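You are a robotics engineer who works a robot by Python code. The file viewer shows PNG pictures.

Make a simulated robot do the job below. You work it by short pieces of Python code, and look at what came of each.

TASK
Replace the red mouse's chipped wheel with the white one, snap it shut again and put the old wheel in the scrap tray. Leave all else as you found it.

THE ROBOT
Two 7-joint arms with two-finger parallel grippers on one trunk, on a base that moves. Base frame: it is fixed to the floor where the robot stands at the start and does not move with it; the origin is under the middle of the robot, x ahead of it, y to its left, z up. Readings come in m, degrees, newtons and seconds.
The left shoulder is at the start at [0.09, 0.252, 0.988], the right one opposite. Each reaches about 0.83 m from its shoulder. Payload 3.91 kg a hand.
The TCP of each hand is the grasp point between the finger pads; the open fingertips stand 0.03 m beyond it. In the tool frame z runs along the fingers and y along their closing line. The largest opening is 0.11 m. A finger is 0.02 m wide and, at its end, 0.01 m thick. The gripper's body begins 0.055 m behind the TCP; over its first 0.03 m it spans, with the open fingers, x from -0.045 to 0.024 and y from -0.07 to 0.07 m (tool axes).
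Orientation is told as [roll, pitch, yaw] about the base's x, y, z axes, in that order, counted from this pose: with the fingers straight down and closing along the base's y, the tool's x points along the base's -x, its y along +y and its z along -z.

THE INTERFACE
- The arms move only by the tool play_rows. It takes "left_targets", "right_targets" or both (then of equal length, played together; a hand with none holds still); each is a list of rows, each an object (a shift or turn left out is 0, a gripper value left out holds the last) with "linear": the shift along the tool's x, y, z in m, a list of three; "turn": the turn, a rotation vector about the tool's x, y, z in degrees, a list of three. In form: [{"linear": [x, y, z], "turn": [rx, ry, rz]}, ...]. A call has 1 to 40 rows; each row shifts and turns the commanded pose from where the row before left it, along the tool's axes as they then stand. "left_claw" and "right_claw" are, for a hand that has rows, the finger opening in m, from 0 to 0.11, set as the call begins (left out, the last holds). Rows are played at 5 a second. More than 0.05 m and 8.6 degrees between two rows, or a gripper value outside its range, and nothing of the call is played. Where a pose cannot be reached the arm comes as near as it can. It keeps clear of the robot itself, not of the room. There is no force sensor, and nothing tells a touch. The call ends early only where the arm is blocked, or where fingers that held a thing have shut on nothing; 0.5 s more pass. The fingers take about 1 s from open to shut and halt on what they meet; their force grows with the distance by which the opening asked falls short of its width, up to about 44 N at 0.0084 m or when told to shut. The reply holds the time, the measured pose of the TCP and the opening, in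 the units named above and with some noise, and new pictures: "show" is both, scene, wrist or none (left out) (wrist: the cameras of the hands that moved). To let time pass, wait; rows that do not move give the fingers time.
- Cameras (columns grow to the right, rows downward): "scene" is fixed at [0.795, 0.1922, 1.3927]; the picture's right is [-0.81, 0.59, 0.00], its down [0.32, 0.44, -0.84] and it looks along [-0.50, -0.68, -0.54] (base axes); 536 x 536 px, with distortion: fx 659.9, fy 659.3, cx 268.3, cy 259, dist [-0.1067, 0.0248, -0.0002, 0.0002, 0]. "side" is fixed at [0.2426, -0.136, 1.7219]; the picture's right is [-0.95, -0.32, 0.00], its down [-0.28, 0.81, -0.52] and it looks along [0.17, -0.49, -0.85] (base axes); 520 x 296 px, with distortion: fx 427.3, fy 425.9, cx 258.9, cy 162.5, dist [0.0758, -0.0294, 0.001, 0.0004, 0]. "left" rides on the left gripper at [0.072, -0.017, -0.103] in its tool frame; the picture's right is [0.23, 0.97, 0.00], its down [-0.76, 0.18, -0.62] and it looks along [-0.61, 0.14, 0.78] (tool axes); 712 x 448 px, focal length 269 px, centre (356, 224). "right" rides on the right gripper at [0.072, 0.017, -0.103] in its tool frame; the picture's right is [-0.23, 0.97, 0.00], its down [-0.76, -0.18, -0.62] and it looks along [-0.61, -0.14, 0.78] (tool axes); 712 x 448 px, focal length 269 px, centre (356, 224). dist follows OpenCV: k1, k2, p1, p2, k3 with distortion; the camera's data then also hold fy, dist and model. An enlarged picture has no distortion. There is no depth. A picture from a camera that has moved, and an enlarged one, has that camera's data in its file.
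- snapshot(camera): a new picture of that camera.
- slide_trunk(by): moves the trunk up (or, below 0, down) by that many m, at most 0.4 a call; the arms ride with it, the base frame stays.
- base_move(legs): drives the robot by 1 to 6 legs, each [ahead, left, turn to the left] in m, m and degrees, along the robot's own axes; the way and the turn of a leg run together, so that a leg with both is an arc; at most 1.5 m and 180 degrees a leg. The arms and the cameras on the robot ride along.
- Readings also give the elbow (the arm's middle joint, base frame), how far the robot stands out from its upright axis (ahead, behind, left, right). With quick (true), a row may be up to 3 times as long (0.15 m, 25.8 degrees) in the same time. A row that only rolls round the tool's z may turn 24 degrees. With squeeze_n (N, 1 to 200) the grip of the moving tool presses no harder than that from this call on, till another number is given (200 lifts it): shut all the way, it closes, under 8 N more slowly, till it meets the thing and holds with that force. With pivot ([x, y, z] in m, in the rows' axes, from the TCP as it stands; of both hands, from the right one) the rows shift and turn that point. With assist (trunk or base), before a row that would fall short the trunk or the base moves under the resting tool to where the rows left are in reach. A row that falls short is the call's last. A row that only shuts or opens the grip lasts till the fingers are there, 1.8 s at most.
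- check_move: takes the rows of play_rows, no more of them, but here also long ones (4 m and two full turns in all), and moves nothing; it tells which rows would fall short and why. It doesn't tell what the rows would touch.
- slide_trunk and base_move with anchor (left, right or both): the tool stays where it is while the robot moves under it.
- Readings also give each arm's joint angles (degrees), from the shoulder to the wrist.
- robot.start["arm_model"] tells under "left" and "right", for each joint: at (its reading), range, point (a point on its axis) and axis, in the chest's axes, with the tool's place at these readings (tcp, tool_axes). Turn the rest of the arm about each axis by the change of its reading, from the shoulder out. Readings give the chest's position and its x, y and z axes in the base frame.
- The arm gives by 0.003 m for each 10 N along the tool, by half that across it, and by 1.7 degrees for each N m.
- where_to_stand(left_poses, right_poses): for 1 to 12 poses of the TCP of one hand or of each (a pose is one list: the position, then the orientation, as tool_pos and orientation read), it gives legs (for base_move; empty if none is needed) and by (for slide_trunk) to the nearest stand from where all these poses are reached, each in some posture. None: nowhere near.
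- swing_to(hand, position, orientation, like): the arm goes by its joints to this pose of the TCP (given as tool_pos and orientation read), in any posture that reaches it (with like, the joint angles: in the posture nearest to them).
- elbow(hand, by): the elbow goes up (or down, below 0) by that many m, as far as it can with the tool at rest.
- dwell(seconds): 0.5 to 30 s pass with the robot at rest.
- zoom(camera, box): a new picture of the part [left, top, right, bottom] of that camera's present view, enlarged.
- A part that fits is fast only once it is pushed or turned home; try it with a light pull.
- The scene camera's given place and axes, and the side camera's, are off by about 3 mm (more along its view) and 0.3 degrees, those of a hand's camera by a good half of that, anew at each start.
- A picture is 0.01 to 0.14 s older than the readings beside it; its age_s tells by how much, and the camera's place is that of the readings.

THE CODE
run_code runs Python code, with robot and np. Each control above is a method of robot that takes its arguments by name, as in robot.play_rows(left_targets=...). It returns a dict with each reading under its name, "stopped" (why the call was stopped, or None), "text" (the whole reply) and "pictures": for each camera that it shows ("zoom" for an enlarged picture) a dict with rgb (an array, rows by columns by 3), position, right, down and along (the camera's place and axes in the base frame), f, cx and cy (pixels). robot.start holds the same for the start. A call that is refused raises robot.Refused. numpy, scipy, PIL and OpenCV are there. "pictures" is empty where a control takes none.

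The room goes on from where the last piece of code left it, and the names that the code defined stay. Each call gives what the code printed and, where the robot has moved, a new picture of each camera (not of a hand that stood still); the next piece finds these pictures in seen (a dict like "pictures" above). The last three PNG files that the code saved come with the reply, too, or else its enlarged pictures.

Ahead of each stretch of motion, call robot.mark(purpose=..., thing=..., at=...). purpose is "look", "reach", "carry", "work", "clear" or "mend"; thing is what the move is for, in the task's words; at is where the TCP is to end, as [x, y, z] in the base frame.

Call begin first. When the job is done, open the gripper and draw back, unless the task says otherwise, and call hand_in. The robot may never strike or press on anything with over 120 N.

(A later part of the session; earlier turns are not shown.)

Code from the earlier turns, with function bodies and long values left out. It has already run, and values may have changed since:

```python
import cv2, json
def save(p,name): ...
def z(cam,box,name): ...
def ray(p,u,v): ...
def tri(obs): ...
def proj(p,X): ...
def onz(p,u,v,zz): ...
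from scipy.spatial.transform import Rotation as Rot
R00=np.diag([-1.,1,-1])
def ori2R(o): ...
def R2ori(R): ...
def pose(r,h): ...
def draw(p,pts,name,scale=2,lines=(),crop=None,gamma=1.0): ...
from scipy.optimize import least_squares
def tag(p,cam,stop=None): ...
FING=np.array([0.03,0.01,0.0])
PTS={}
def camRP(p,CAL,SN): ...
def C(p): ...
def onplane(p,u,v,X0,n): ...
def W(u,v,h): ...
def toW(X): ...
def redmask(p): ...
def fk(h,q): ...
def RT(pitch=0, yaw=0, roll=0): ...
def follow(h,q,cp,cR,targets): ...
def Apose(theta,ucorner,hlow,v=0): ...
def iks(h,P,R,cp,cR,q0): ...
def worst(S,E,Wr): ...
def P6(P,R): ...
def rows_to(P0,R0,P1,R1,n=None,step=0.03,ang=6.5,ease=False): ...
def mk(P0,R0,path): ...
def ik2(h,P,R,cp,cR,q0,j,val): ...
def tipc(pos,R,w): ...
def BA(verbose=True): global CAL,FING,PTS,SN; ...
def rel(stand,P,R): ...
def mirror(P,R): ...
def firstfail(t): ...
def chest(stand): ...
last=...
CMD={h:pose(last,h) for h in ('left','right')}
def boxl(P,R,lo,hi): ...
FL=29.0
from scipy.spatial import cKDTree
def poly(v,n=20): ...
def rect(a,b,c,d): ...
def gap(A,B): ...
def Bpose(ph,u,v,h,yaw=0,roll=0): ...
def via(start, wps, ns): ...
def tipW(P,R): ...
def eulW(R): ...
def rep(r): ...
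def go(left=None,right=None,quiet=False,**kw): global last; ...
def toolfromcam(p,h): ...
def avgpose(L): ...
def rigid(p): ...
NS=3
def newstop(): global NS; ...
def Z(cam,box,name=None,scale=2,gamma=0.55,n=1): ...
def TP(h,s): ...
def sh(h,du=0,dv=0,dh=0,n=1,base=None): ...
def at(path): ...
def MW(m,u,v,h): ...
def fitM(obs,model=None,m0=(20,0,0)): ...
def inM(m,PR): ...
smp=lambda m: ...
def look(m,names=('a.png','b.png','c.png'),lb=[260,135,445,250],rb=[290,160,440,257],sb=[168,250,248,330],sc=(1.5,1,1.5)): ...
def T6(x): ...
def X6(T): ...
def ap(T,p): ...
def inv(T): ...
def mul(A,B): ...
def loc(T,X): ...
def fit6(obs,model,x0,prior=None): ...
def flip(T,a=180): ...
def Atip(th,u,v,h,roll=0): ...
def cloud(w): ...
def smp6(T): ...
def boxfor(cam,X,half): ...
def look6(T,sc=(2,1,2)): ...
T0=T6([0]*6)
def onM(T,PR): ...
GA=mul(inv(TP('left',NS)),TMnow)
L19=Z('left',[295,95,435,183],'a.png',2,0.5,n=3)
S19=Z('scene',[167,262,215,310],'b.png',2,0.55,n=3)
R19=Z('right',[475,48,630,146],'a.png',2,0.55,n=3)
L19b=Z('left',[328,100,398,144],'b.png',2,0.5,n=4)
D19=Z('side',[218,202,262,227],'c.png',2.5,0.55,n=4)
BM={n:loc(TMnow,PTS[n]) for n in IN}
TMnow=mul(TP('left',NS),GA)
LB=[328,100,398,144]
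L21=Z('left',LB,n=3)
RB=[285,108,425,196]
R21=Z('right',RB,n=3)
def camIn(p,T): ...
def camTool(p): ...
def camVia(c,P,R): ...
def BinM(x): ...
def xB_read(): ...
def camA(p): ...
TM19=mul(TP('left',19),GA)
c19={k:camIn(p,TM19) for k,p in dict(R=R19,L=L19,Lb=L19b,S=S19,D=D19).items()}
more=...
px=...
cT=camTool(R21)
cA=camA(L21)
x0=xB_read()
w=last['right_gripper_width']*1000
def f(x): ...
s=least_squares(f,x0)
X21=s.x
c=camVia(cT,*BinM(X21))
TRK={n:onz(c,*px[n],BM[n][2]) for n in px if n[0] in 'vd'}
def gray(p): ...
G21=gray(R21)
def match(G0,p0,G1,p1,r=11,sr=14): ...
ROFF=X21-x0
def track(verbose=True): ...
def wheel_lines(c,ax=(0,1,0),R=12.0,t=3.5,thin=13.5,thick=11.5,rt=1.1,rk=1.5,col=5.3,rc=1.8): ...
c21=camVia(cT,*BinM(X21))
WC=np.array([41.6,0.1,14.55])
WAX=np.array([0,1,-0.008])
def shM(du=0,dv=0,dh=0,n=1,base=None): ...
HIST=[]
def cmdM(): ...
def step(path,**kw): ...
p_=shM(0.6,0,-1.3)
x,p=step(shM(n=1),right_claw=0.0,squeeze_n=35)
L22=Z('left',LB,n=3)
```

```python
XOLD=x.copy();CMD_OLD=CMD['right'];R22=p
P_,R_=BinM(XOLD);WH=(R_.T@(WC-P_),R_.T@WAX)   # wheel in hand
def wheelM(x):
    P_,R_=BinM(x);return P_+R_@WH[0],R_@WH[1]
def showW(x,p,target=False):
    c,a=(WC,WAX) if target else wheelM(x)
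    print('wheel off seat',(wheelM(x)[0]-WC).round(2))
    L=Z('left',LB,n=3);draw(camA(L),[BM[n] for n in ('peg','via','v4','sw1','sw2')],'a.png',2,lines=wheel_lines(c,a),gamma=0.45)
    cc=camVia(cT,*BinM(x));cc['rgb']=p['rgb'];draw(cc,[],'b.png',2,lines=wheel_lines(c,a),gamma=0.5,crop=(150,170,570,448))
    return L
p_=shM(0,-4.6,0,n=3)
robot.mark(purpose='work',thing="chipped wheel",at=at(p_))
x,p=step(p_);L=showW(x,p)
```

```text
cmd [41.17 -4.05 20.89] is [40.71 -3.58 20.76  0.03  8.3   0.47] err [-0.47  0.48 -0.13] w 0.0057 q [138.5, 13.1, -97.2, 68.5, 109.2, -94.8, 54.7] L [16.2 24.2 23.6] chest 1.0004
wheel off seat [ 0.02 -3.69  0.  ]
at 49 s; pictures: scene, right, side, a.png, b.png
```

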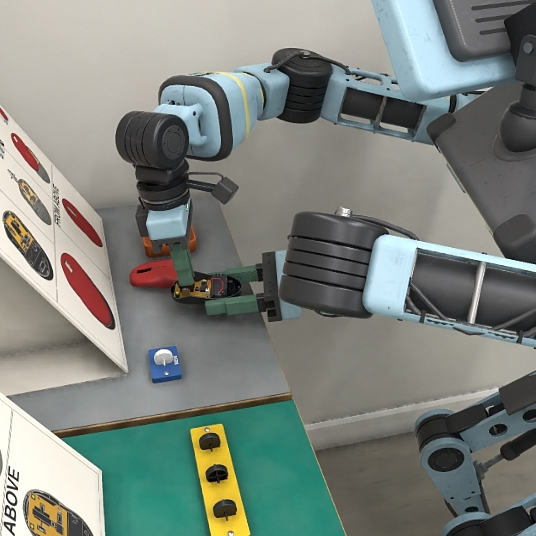

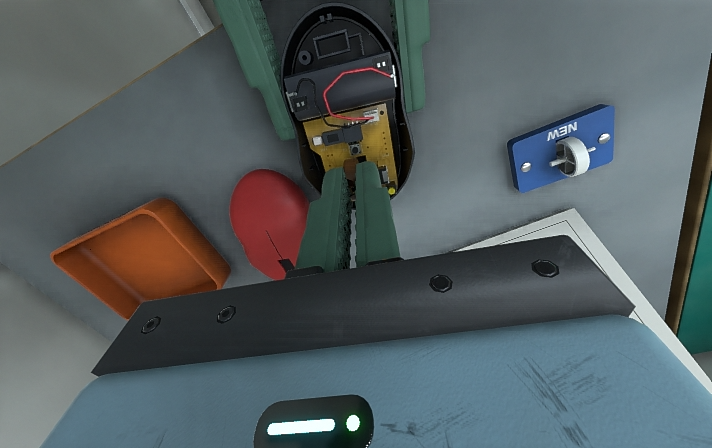

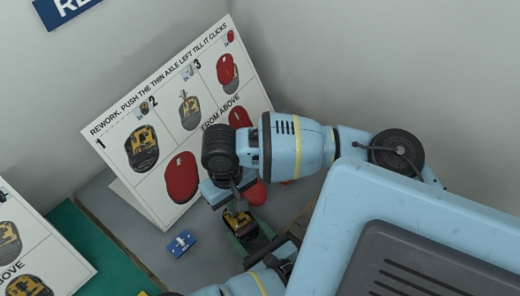

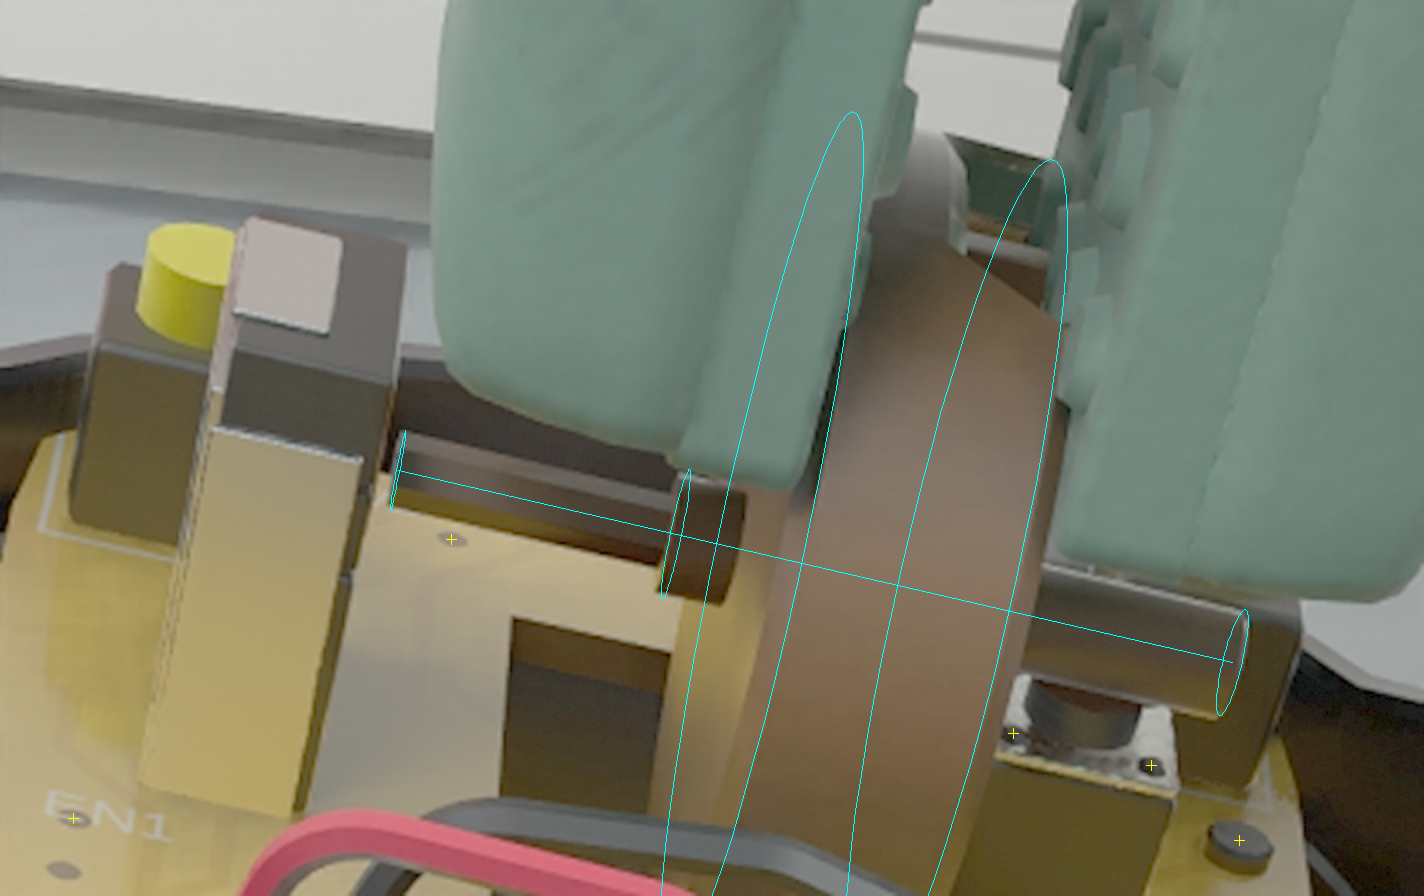

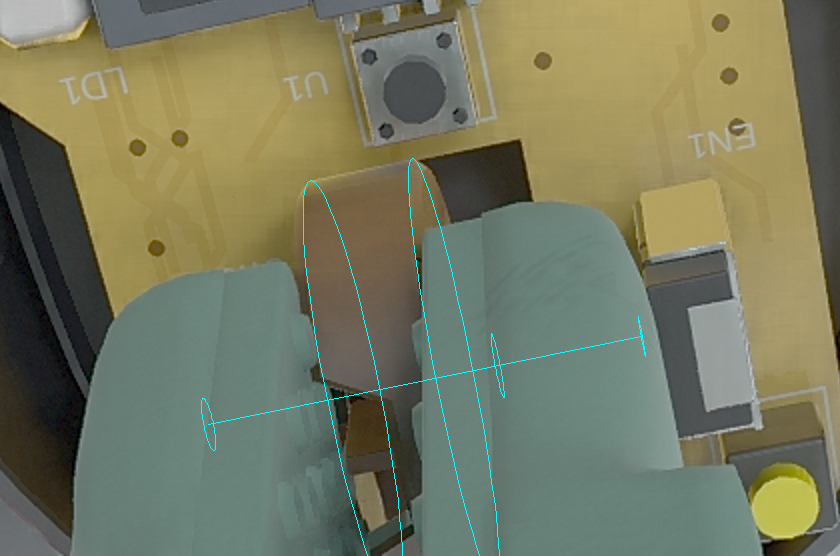

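```python
CMD_OUT=CMD['right'];XOUT=x.copy()
Rfull=rigid(tag(dict(robot.snapshot(camera='right')['pictures']['right']),'right',NS))
print([toW(onz(C(Rfull),u,v,0.825)) for u,v in [(50,253),(160,205),(226,284),(135,327)]])
lift=shM(0,0.35,3)+shM(0,0.45,8)+shM(0,0.45,16)
rest=via(lift[-1],[Bpose(8,46,4,76,yaw=-12),Bpose(9,55,-90,80,yaw=-12,roll=-9),Bpose(10,61,-160,54,yaw=-12,roll=-17),Bpose(10,61,-172,22.5,yaw=-12,roll=-18)],[2,4,3,4])
pR=lift+rest
robot.mark(purpose='carry',thing="chipped wheel",at=at(pR))
go(None,pR)
newstop()
Z('left',boxfor('left',W(58,-175,15),60),'a.png',1.5,0.55);Z('scene',[132,195,202,265],'b.png',1.5,0.6)
L24=Z('left',LB,n=3);draw(camA(L24),[BM[n] for n in ('peg','via','v4','sw1','sw2')],'c.png',2,lines=wheel_lines(WC,WAX)[2:],gamma=0.45)
```

```text
[array([  10. , -226.5,   25. ]), array([  13.2, -116.1,   25. ]), array([  89.2, -120.1,   25. ]), array([  99.3, -233.1,   25. ])]
left tip [16.3 24.5 23.7] [ -0.8   82.3  167.58] cmd [16.7 25.  24.6] [ -1.14  82.21 167.15] w 0.0587
right tip [  59.9 -171.6   22.1] [-18.1   10.2  -11.92] cmd [  61.  -172.    22.5] [-18.  10. -12.] w 0.0057
t 52.9 stopped None R elbow [-181.2 -210.9  247.4] chest [0.036, -0.1627, 1.0]
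at 53 s; pictures: scene, right, side, a.png, b.png, c.png
```

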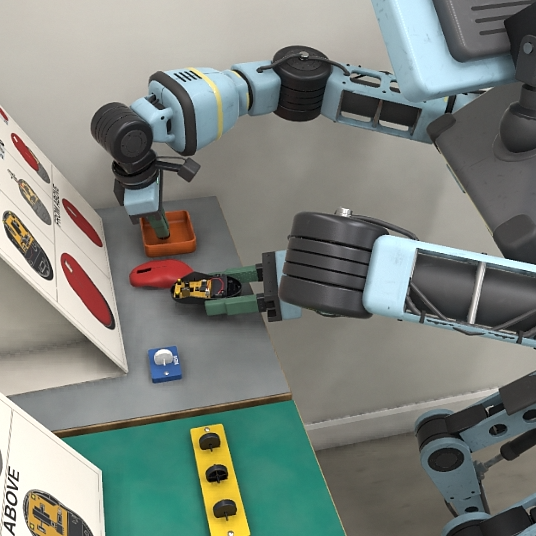

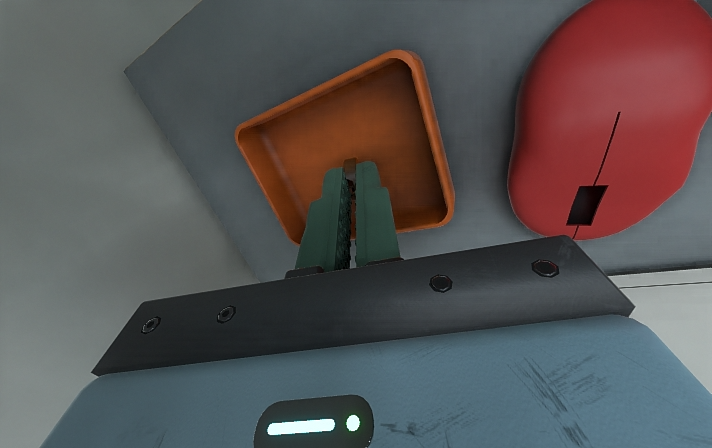

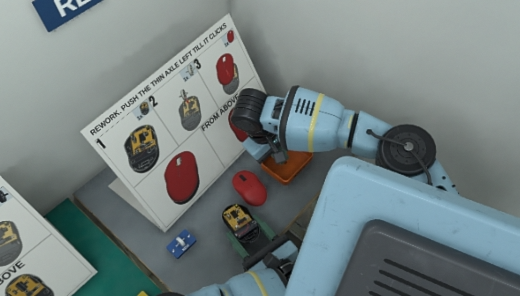

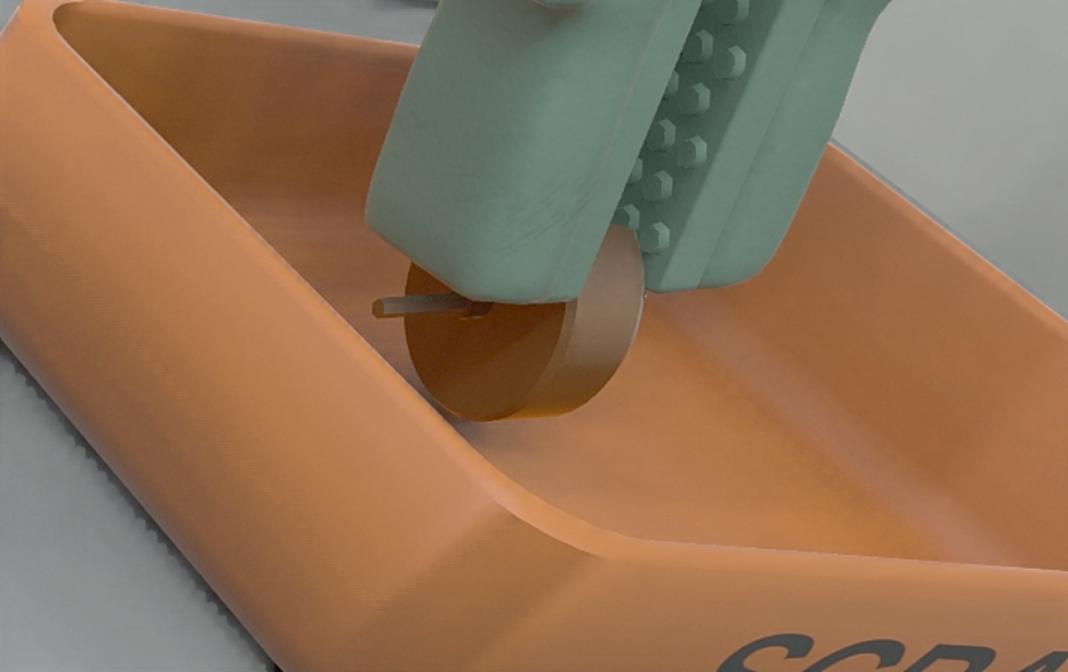

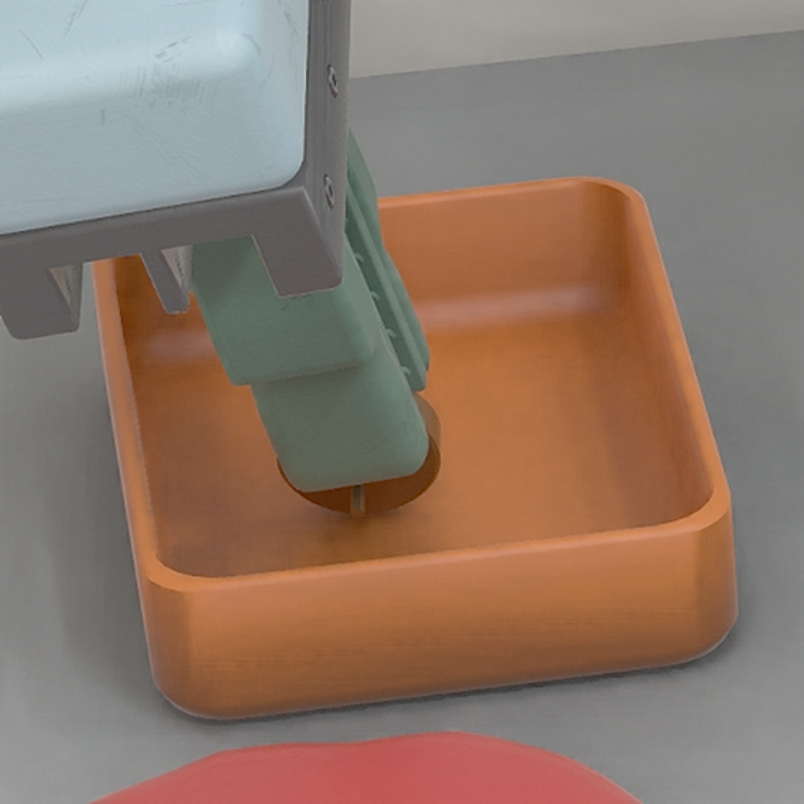

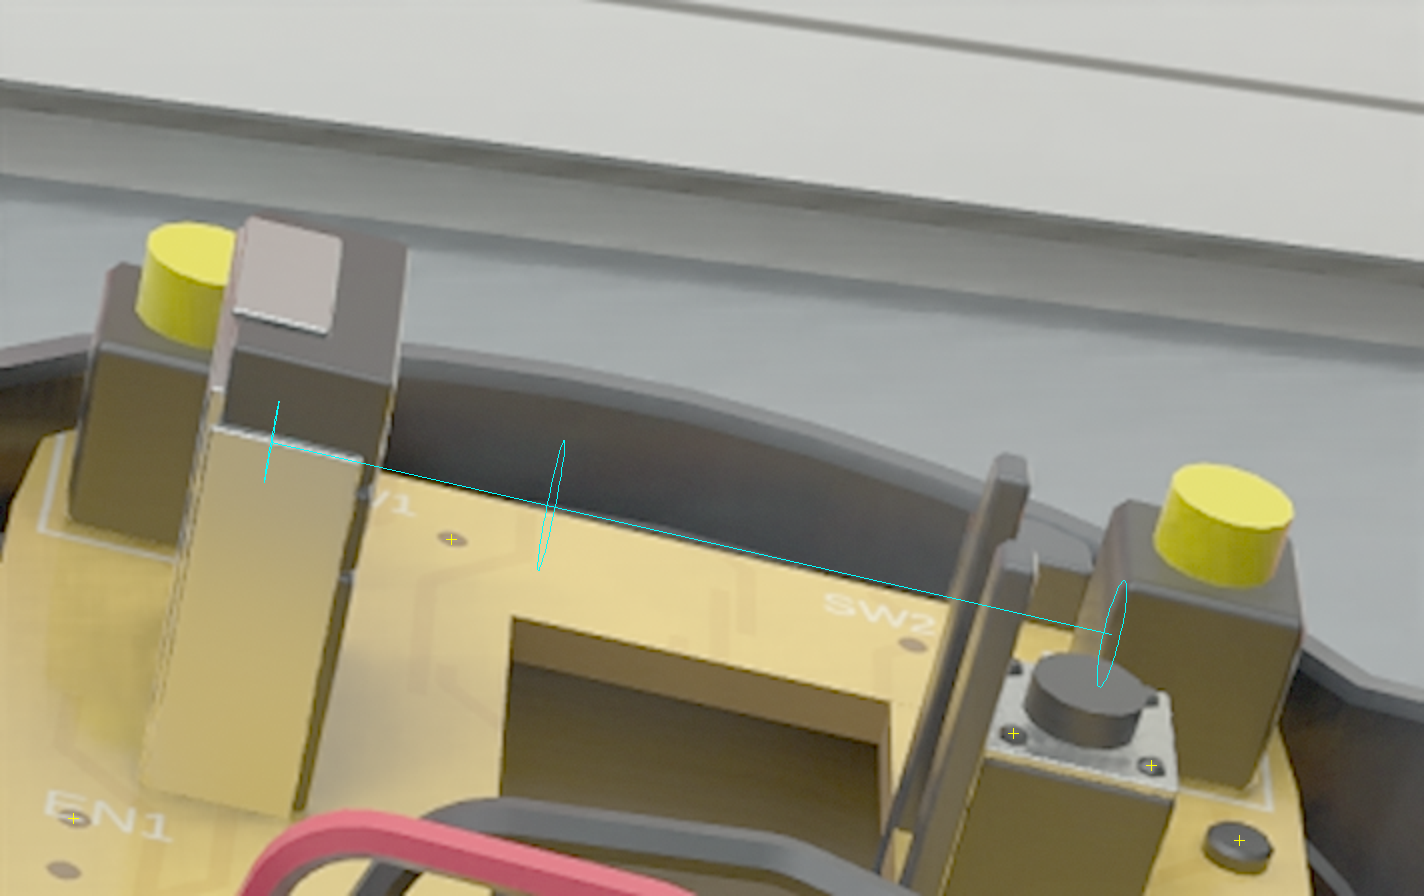

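```python
HB=[315,145,385,189]
Hold=Z('right',HB,n=4)
NW=(93.9,141.2,15.15)
pR=via(CMD['right'],[Bpose(10,63,-158,54,yaw=-11,roll=-16),Bpose(9,76,-40,72,yaw=-7,roll=-7),Bpose(8,88,80,66,yaw=-2,roll=-1),Bpose(8,93.5,138,42),Bpose(8,93.5,141.4,21.9)],[3,4,4,3,4])
ca=cKDTree(ap(TP('left',NS),cloud(59)));E=np.array(last['left_elbow']);Wl=TP('left',NS)[0]-TP('left',NS)[1][:,2]*.19
arm=cKDTree(np.linspace(E,Wl,30));print(toW(E),toW(Wl))
print([(round(ca.query(ap(b,cloud(18)))[0].min()*1000),round(arm.query(ap(b,cloud(18)))[0].min()*1000)) for b in pR])
c=robot.check_move(right_targets=mk(*CMD['right'],pR));print(c['text'])
```

```text
[-75.1 290.5 231.3] [-196.3   69.1   52.9]
[(111, 274), (118, 277), (123, 279), (114, 274), (92, 262), (74, 246), (69, 230), (70, 214), (63, 198), (62, 182), (62, 169), (62, 155), (70, 143), (75, 138), (75, 137), (76, 137), (77, 137), (77, 137)]
right hand would fall short: row 12, 13, 14 (row 12: the arm would meet the robot's body; short by 0.009 m and 0.0 degrees; no clear posture reaches the last pose from here; it does with the base 0.071 m ahead and 0.071 to the left; it does with the tool turned by [6.0, -14.0, -1.0] degrees about the base axes; with assist the robot looks for a place from which the rows are in reach)
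at 53 s; pictures: scene, side, 413_zoom.png, 414_zoom.png, 415_zoom.png
```

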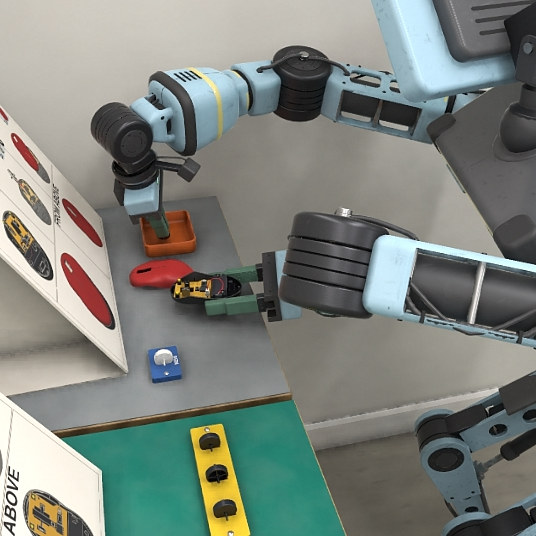

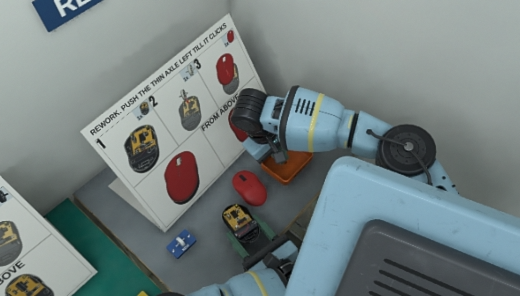

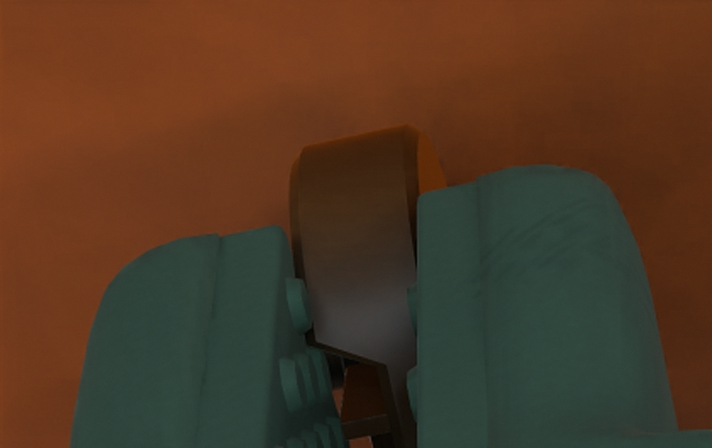

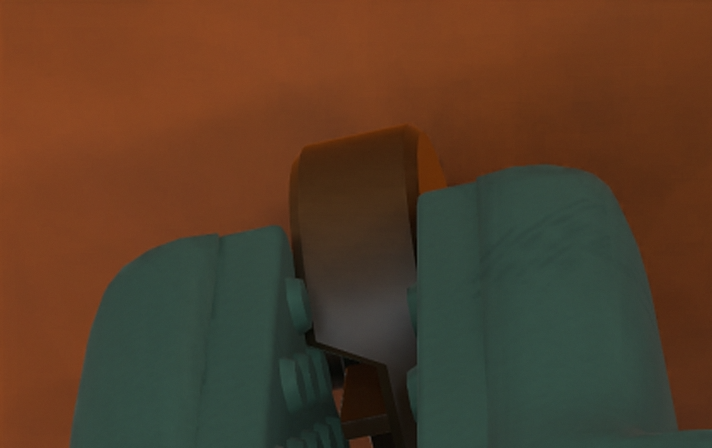

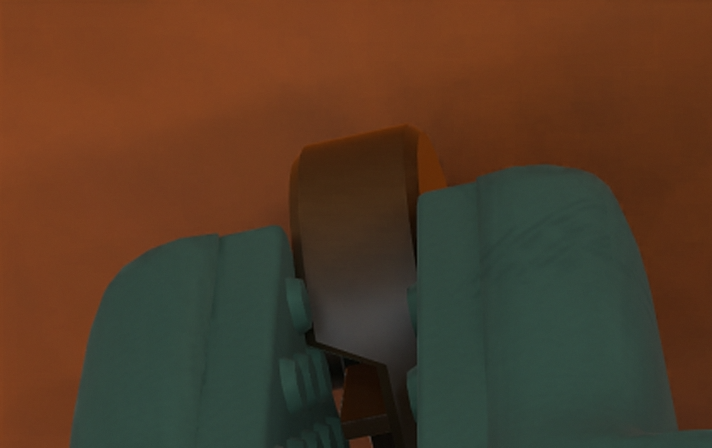

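```python
def pathN(ph): return via(CMD['right'],[Bpose(10,63,-158,54,yaw=-11,roll=-16),Bpose(5,76,-40,72,yaw=-7,roll=-7),Bpose(ph,88,80,66,yaw=-2,roll=-1),Bpose(ph,94.5,138,42),Bpose(ph,95.2,141.4,21.9)],[3,4,4,3,4])
ok={}
for ph in (0,1,2,3,4):
    ok[ph]='every row is in reach' in robot.check_move(right_targets=mk(*CMD['right'],pathN(ph)))['text']
print(ok)
if ok[1]:
    PH=0;pR=pathN(PH)
    robot.mark(purpose='clear',thing="chipped wheel",at=at(sh('right')))
    go(None,sh('right'),right_claw=0.018,quiet=True)
    robot.mark(purpose='reach',thing="white wheel",at=at(pR))
    go(None,pR);print(last['right_joint angles'])
    newstop();print(tipW(*TP('right',NS)),eulW(TP('right',NS)[1]))
    R25=Z('right',[295,130,405,199],n=3);L25=Z('left',boxfor('left',W(94,141,16),45),n=3);S25=Z('scene',[140,335,190,385],n=3)
    for p_,nm in ((R25,'a.png'),(L25,'b.png'),(S25,'c.png')):
        draw(camIn(p_,T0),[toW(c) for c in tipc(*TP('right',NS),last['right_gripper_width'])]+[toW(PTS['rivN']),toW(PTS['rivF'])],nm,1.5,lines=wheel_lines(NW),gamma=0.7)
```

```text
{0: True, 1: True, 2: True, 3: False, 4: False}
left tip [16.4 24.5 23.7] [ -0.8   82.3  167.58] cmd [16.7 25.  24.6] [ -1.14  82.21 167.15] w 0.0587
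right tip [ 94.4 141.5  20.9] [-0.2   0.2  -0.32] cmd [ 95.2 141.4  21.9] [-0.  0. -0.] w 0.0177
t 57.3 stopped None R elbow [-152.2  -50.2  235.4] chest [0.0362, -0.1627, 0.9997]
[135.4, -10.0, -97.3, 45.6, 102.4, -90.1, 43.6]
[ 94.3 141.7  20.9] [-0.19  0.1  -0.2 ]
at 57 s; pictures: scene, right, side, a.png, b.png, c.png
```

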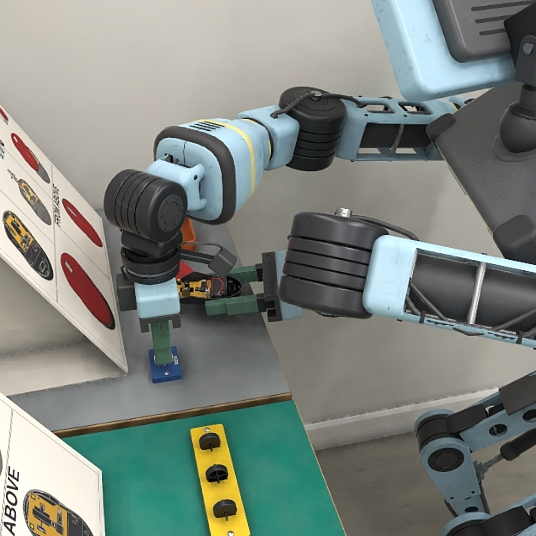

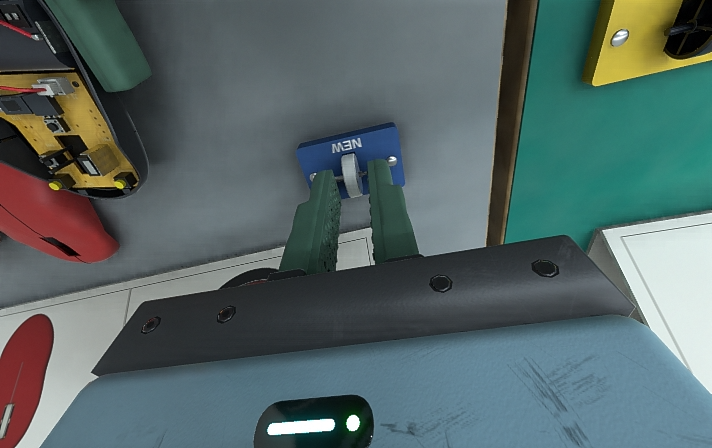

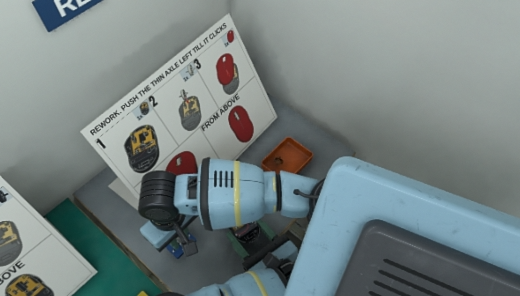

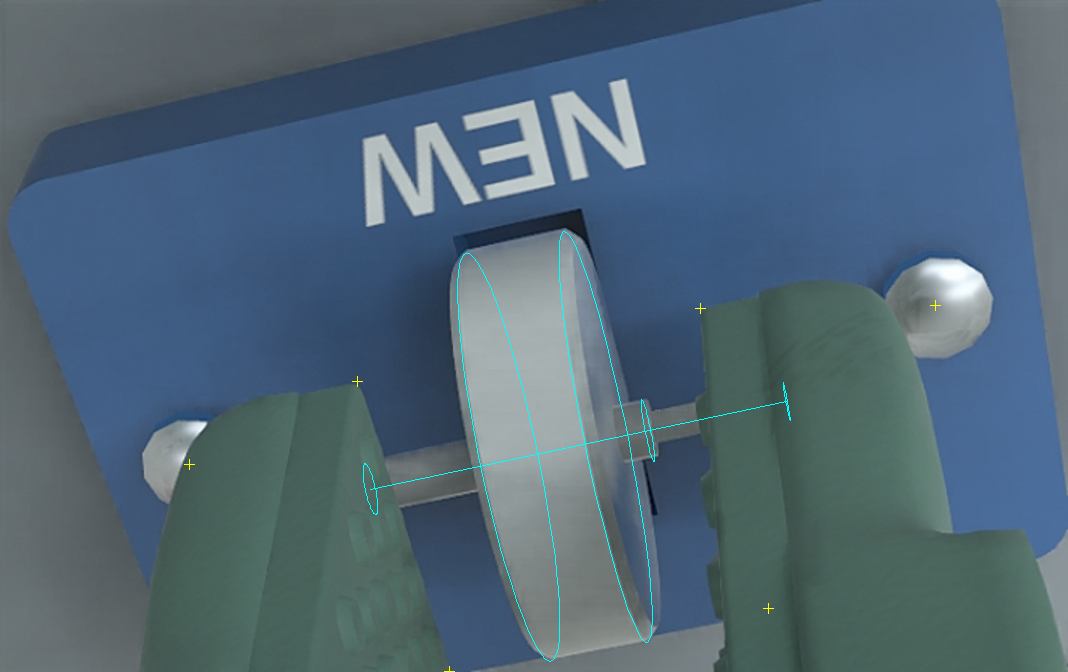

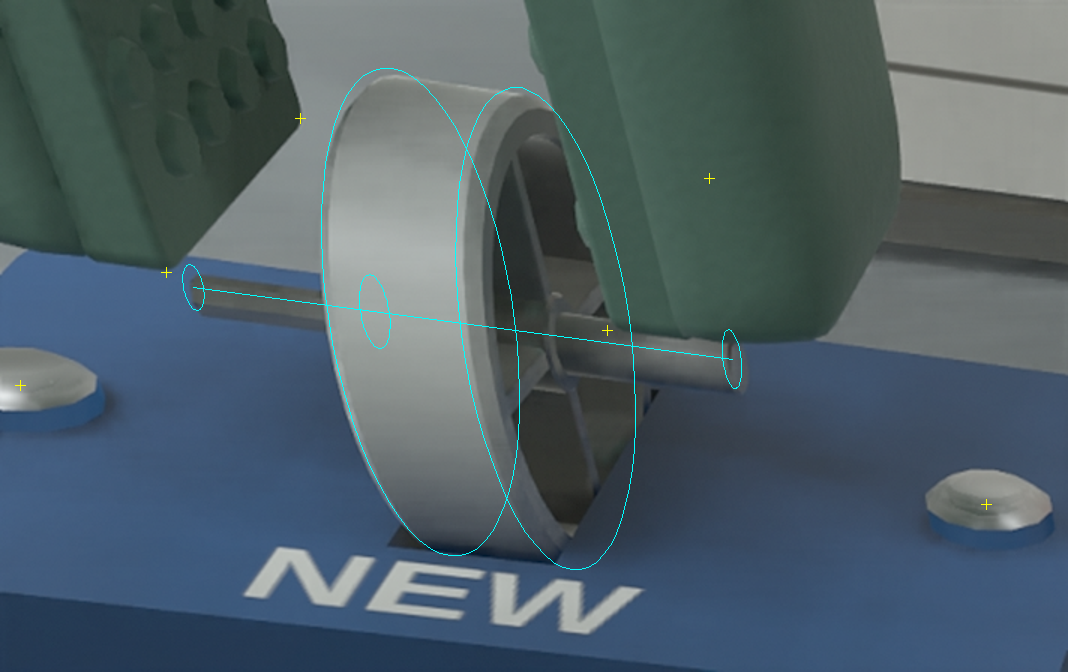

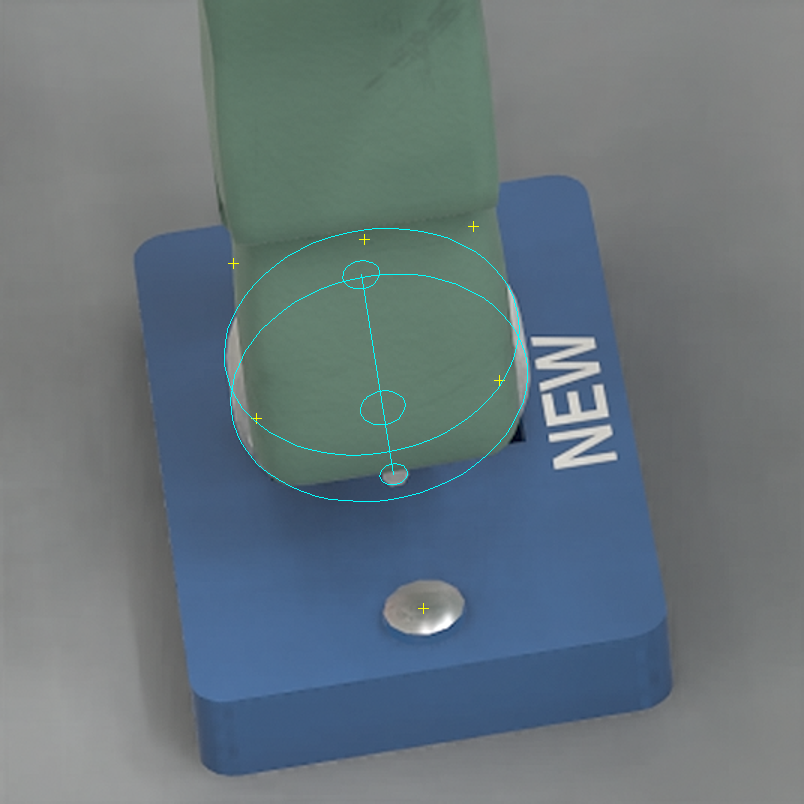

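```python
go(None,sh('right'),right_claw=0.0,squeeze_n=35)
newstop();print(tipW(*TP('right',NS)),eulW(TP('right',NS)[1]))
R26=Z('right',HB,n=3);L26=Z('left',boxfor('left',W(94,141,16),45),n=3);S26=Z('scene',[140,335,190,385],n=3)
NW2=(93.9,141.7,14.95)
for p_,nm in ((R26,'a.png'),(L26,'b.png'),(S26,'c.png')):
    draw(camIn(p_,T0),[toW(c) for c in tipc(*TP('right',NS),last['right_gripper_width'])]+[toW(PTS['rivN']),toW(PTS['rivF'])],nm,1.5,lines=wheel_lines(NW2),gamma=0.7)
TB=TP('right',NS);WH_OLD=WH;WH=(loc(TB,W(*NW2)),np.array([0,1.,0]));print(WH_OLD,WH)
```

```text
left tip [16.4 24.5 23.6] [ -0.8   82.3  167.58] cmd [16.7 25.  24.6] [ -1.14  82.21 167.15] w 0.0587
right tip [ 94.5 141.5  20.8] [-0.2   0.2  -0.32] cmd [ 95.2 141.4  21.9] [-0.  0. -0.] w 0.0056
t 58.3 stopped None R elbow [-152.2  -50.2  235.4] chest [0.0362, -0.1627, 0.9997]
[ 94.5 141.8  20.8] [-0.19  0.09 -0.2 ]
(array([-1.80162973, -0.02698292, 35.00835334]), array([-0.00650284,  0.99999843,  0.00498529])) (array([ 0.54, -0.05, 34.89]), array([0., 1., 0.]))
at 58 s; pictures: scene, right, side, a.png, b.png, c.png
```

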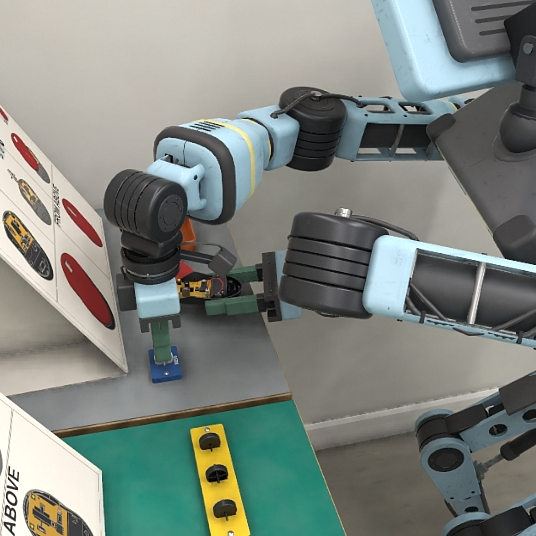

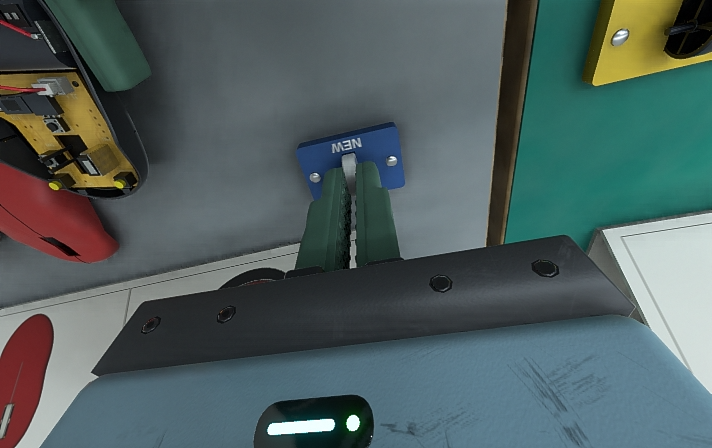

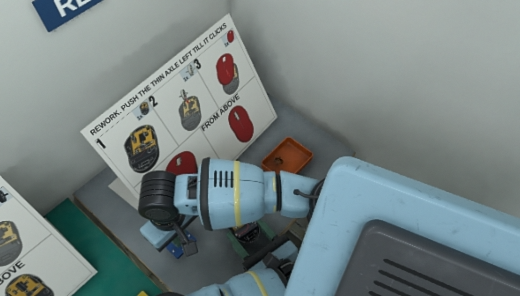

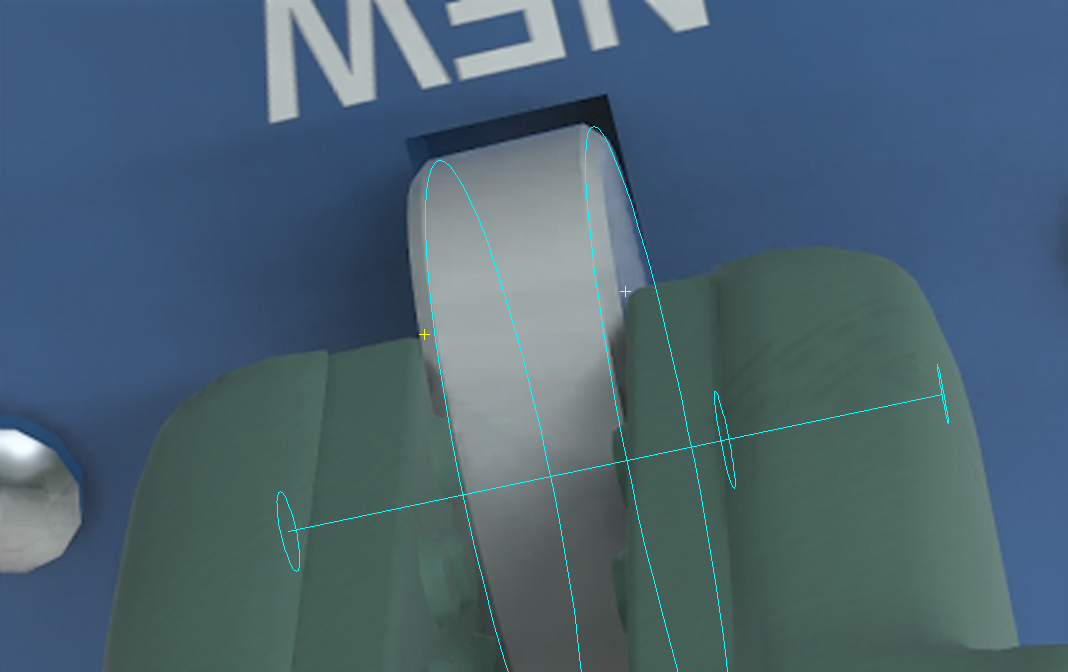

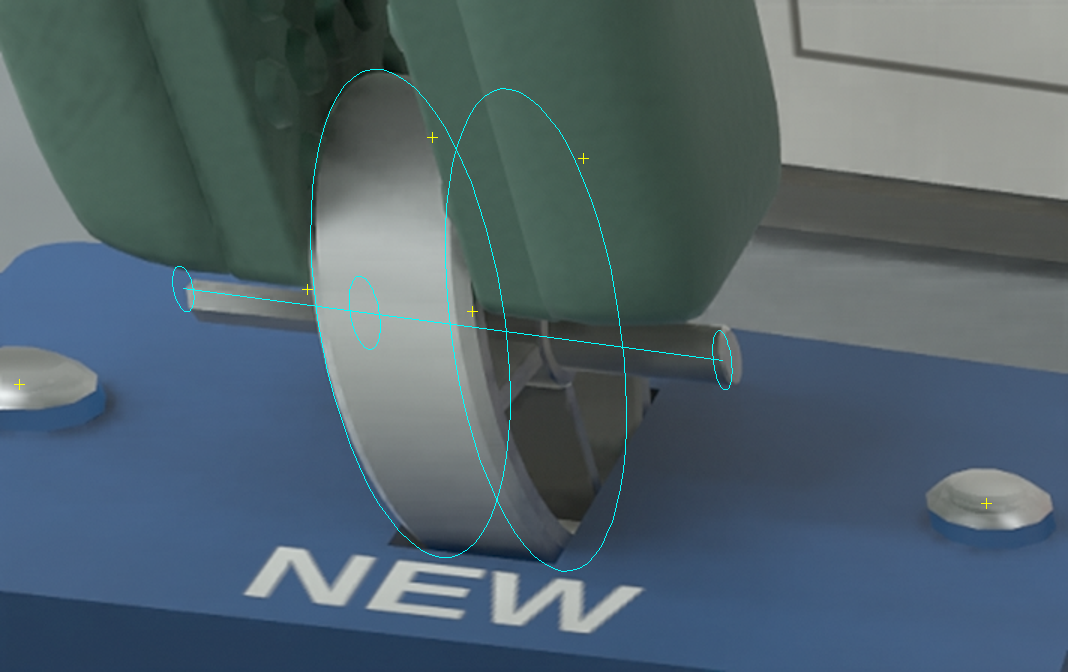

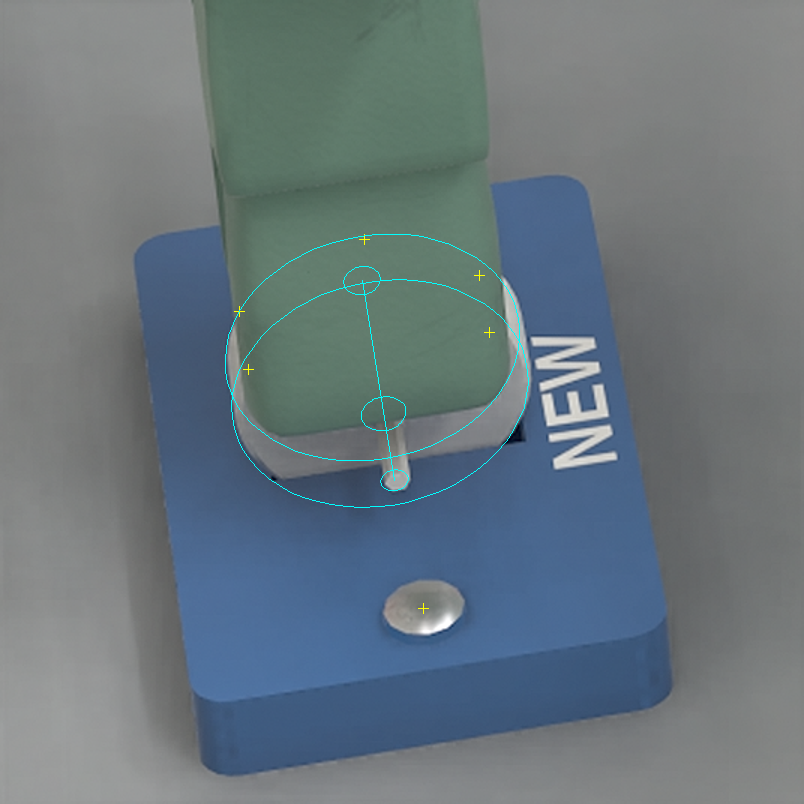

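```python
TMnow=mul(TP('left',NS),GA)
lift=sh('right',0,-0.2,4)+sh('right',0,-0.4,12)
pR=lift+via(lift[-1],[Bpose(0,90,126,56,yaw=-1),Bpose(0,68,66,74,yaw=-7),onM(TMnow,Bpose(0,43.5,1.5,45)),onM(TMnow,Bpose(0,42,-1.3,31))],[3,3,3,4])
robot.mark(purpose='carry',thing="white wheel",at=at(pR))
go(None,pR)
newstop();x,p=track()
L27=Z('left',[322,80,402,130],n=4);S27=Z('scene',[162,258,206,302],n=4);R27=Z('right',HB,n=4)
c,a=wheelM(x)
def withrgb(c,p): c=dict(c);c['rgb']=p['rgb'];return c
draw(camA(L27),[BM[n] for n in ('eA','eB','eC','fkR','fkF')],'a.png',2,lines=wheel_lines(c,a),gamma=0.6)
draw(camIn(S27,mul(TP('left',NS),GA)),[BM[n] for n in ('eA','eB','eC','eD','v2','v3','v6','yL')],'b.png',2,lines=wheel_lines(c,a),gamma=0.7)
draw(camVia(camTool(R27),*BinM(x)),[TRK[n] for n in TRK],'c.png',2,lines=wheel_lines(c,a),gamma=0.6)
```

```text
left tip [16.4 24.5 23.7] [ -0.8   82.3  167.58] cmd [16.7 25.  24.6] [ -1.14  82.21 167.15] w 0.0587
right tip [46.5 18.5 55.5] [  0.1    0.   -11.22] cmd [45.9 17.8 55.1] [  0.27  -0.27 -11.61] w 0.0056
t 61.8 stopped None R elbow [-181.1 -192.5  268.8] chest [0.0361, -0.1626, 1.0003]
tip in mouse [42.13 -1.46 30.6  -0.03  0.31  0.26] n 14 rms px 0.09 read [41.6 -1.4 31.7 -0.1  0.4  0.3]
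at 62 s; pictures: scene, right, side, a.png, b.png, c.png
```

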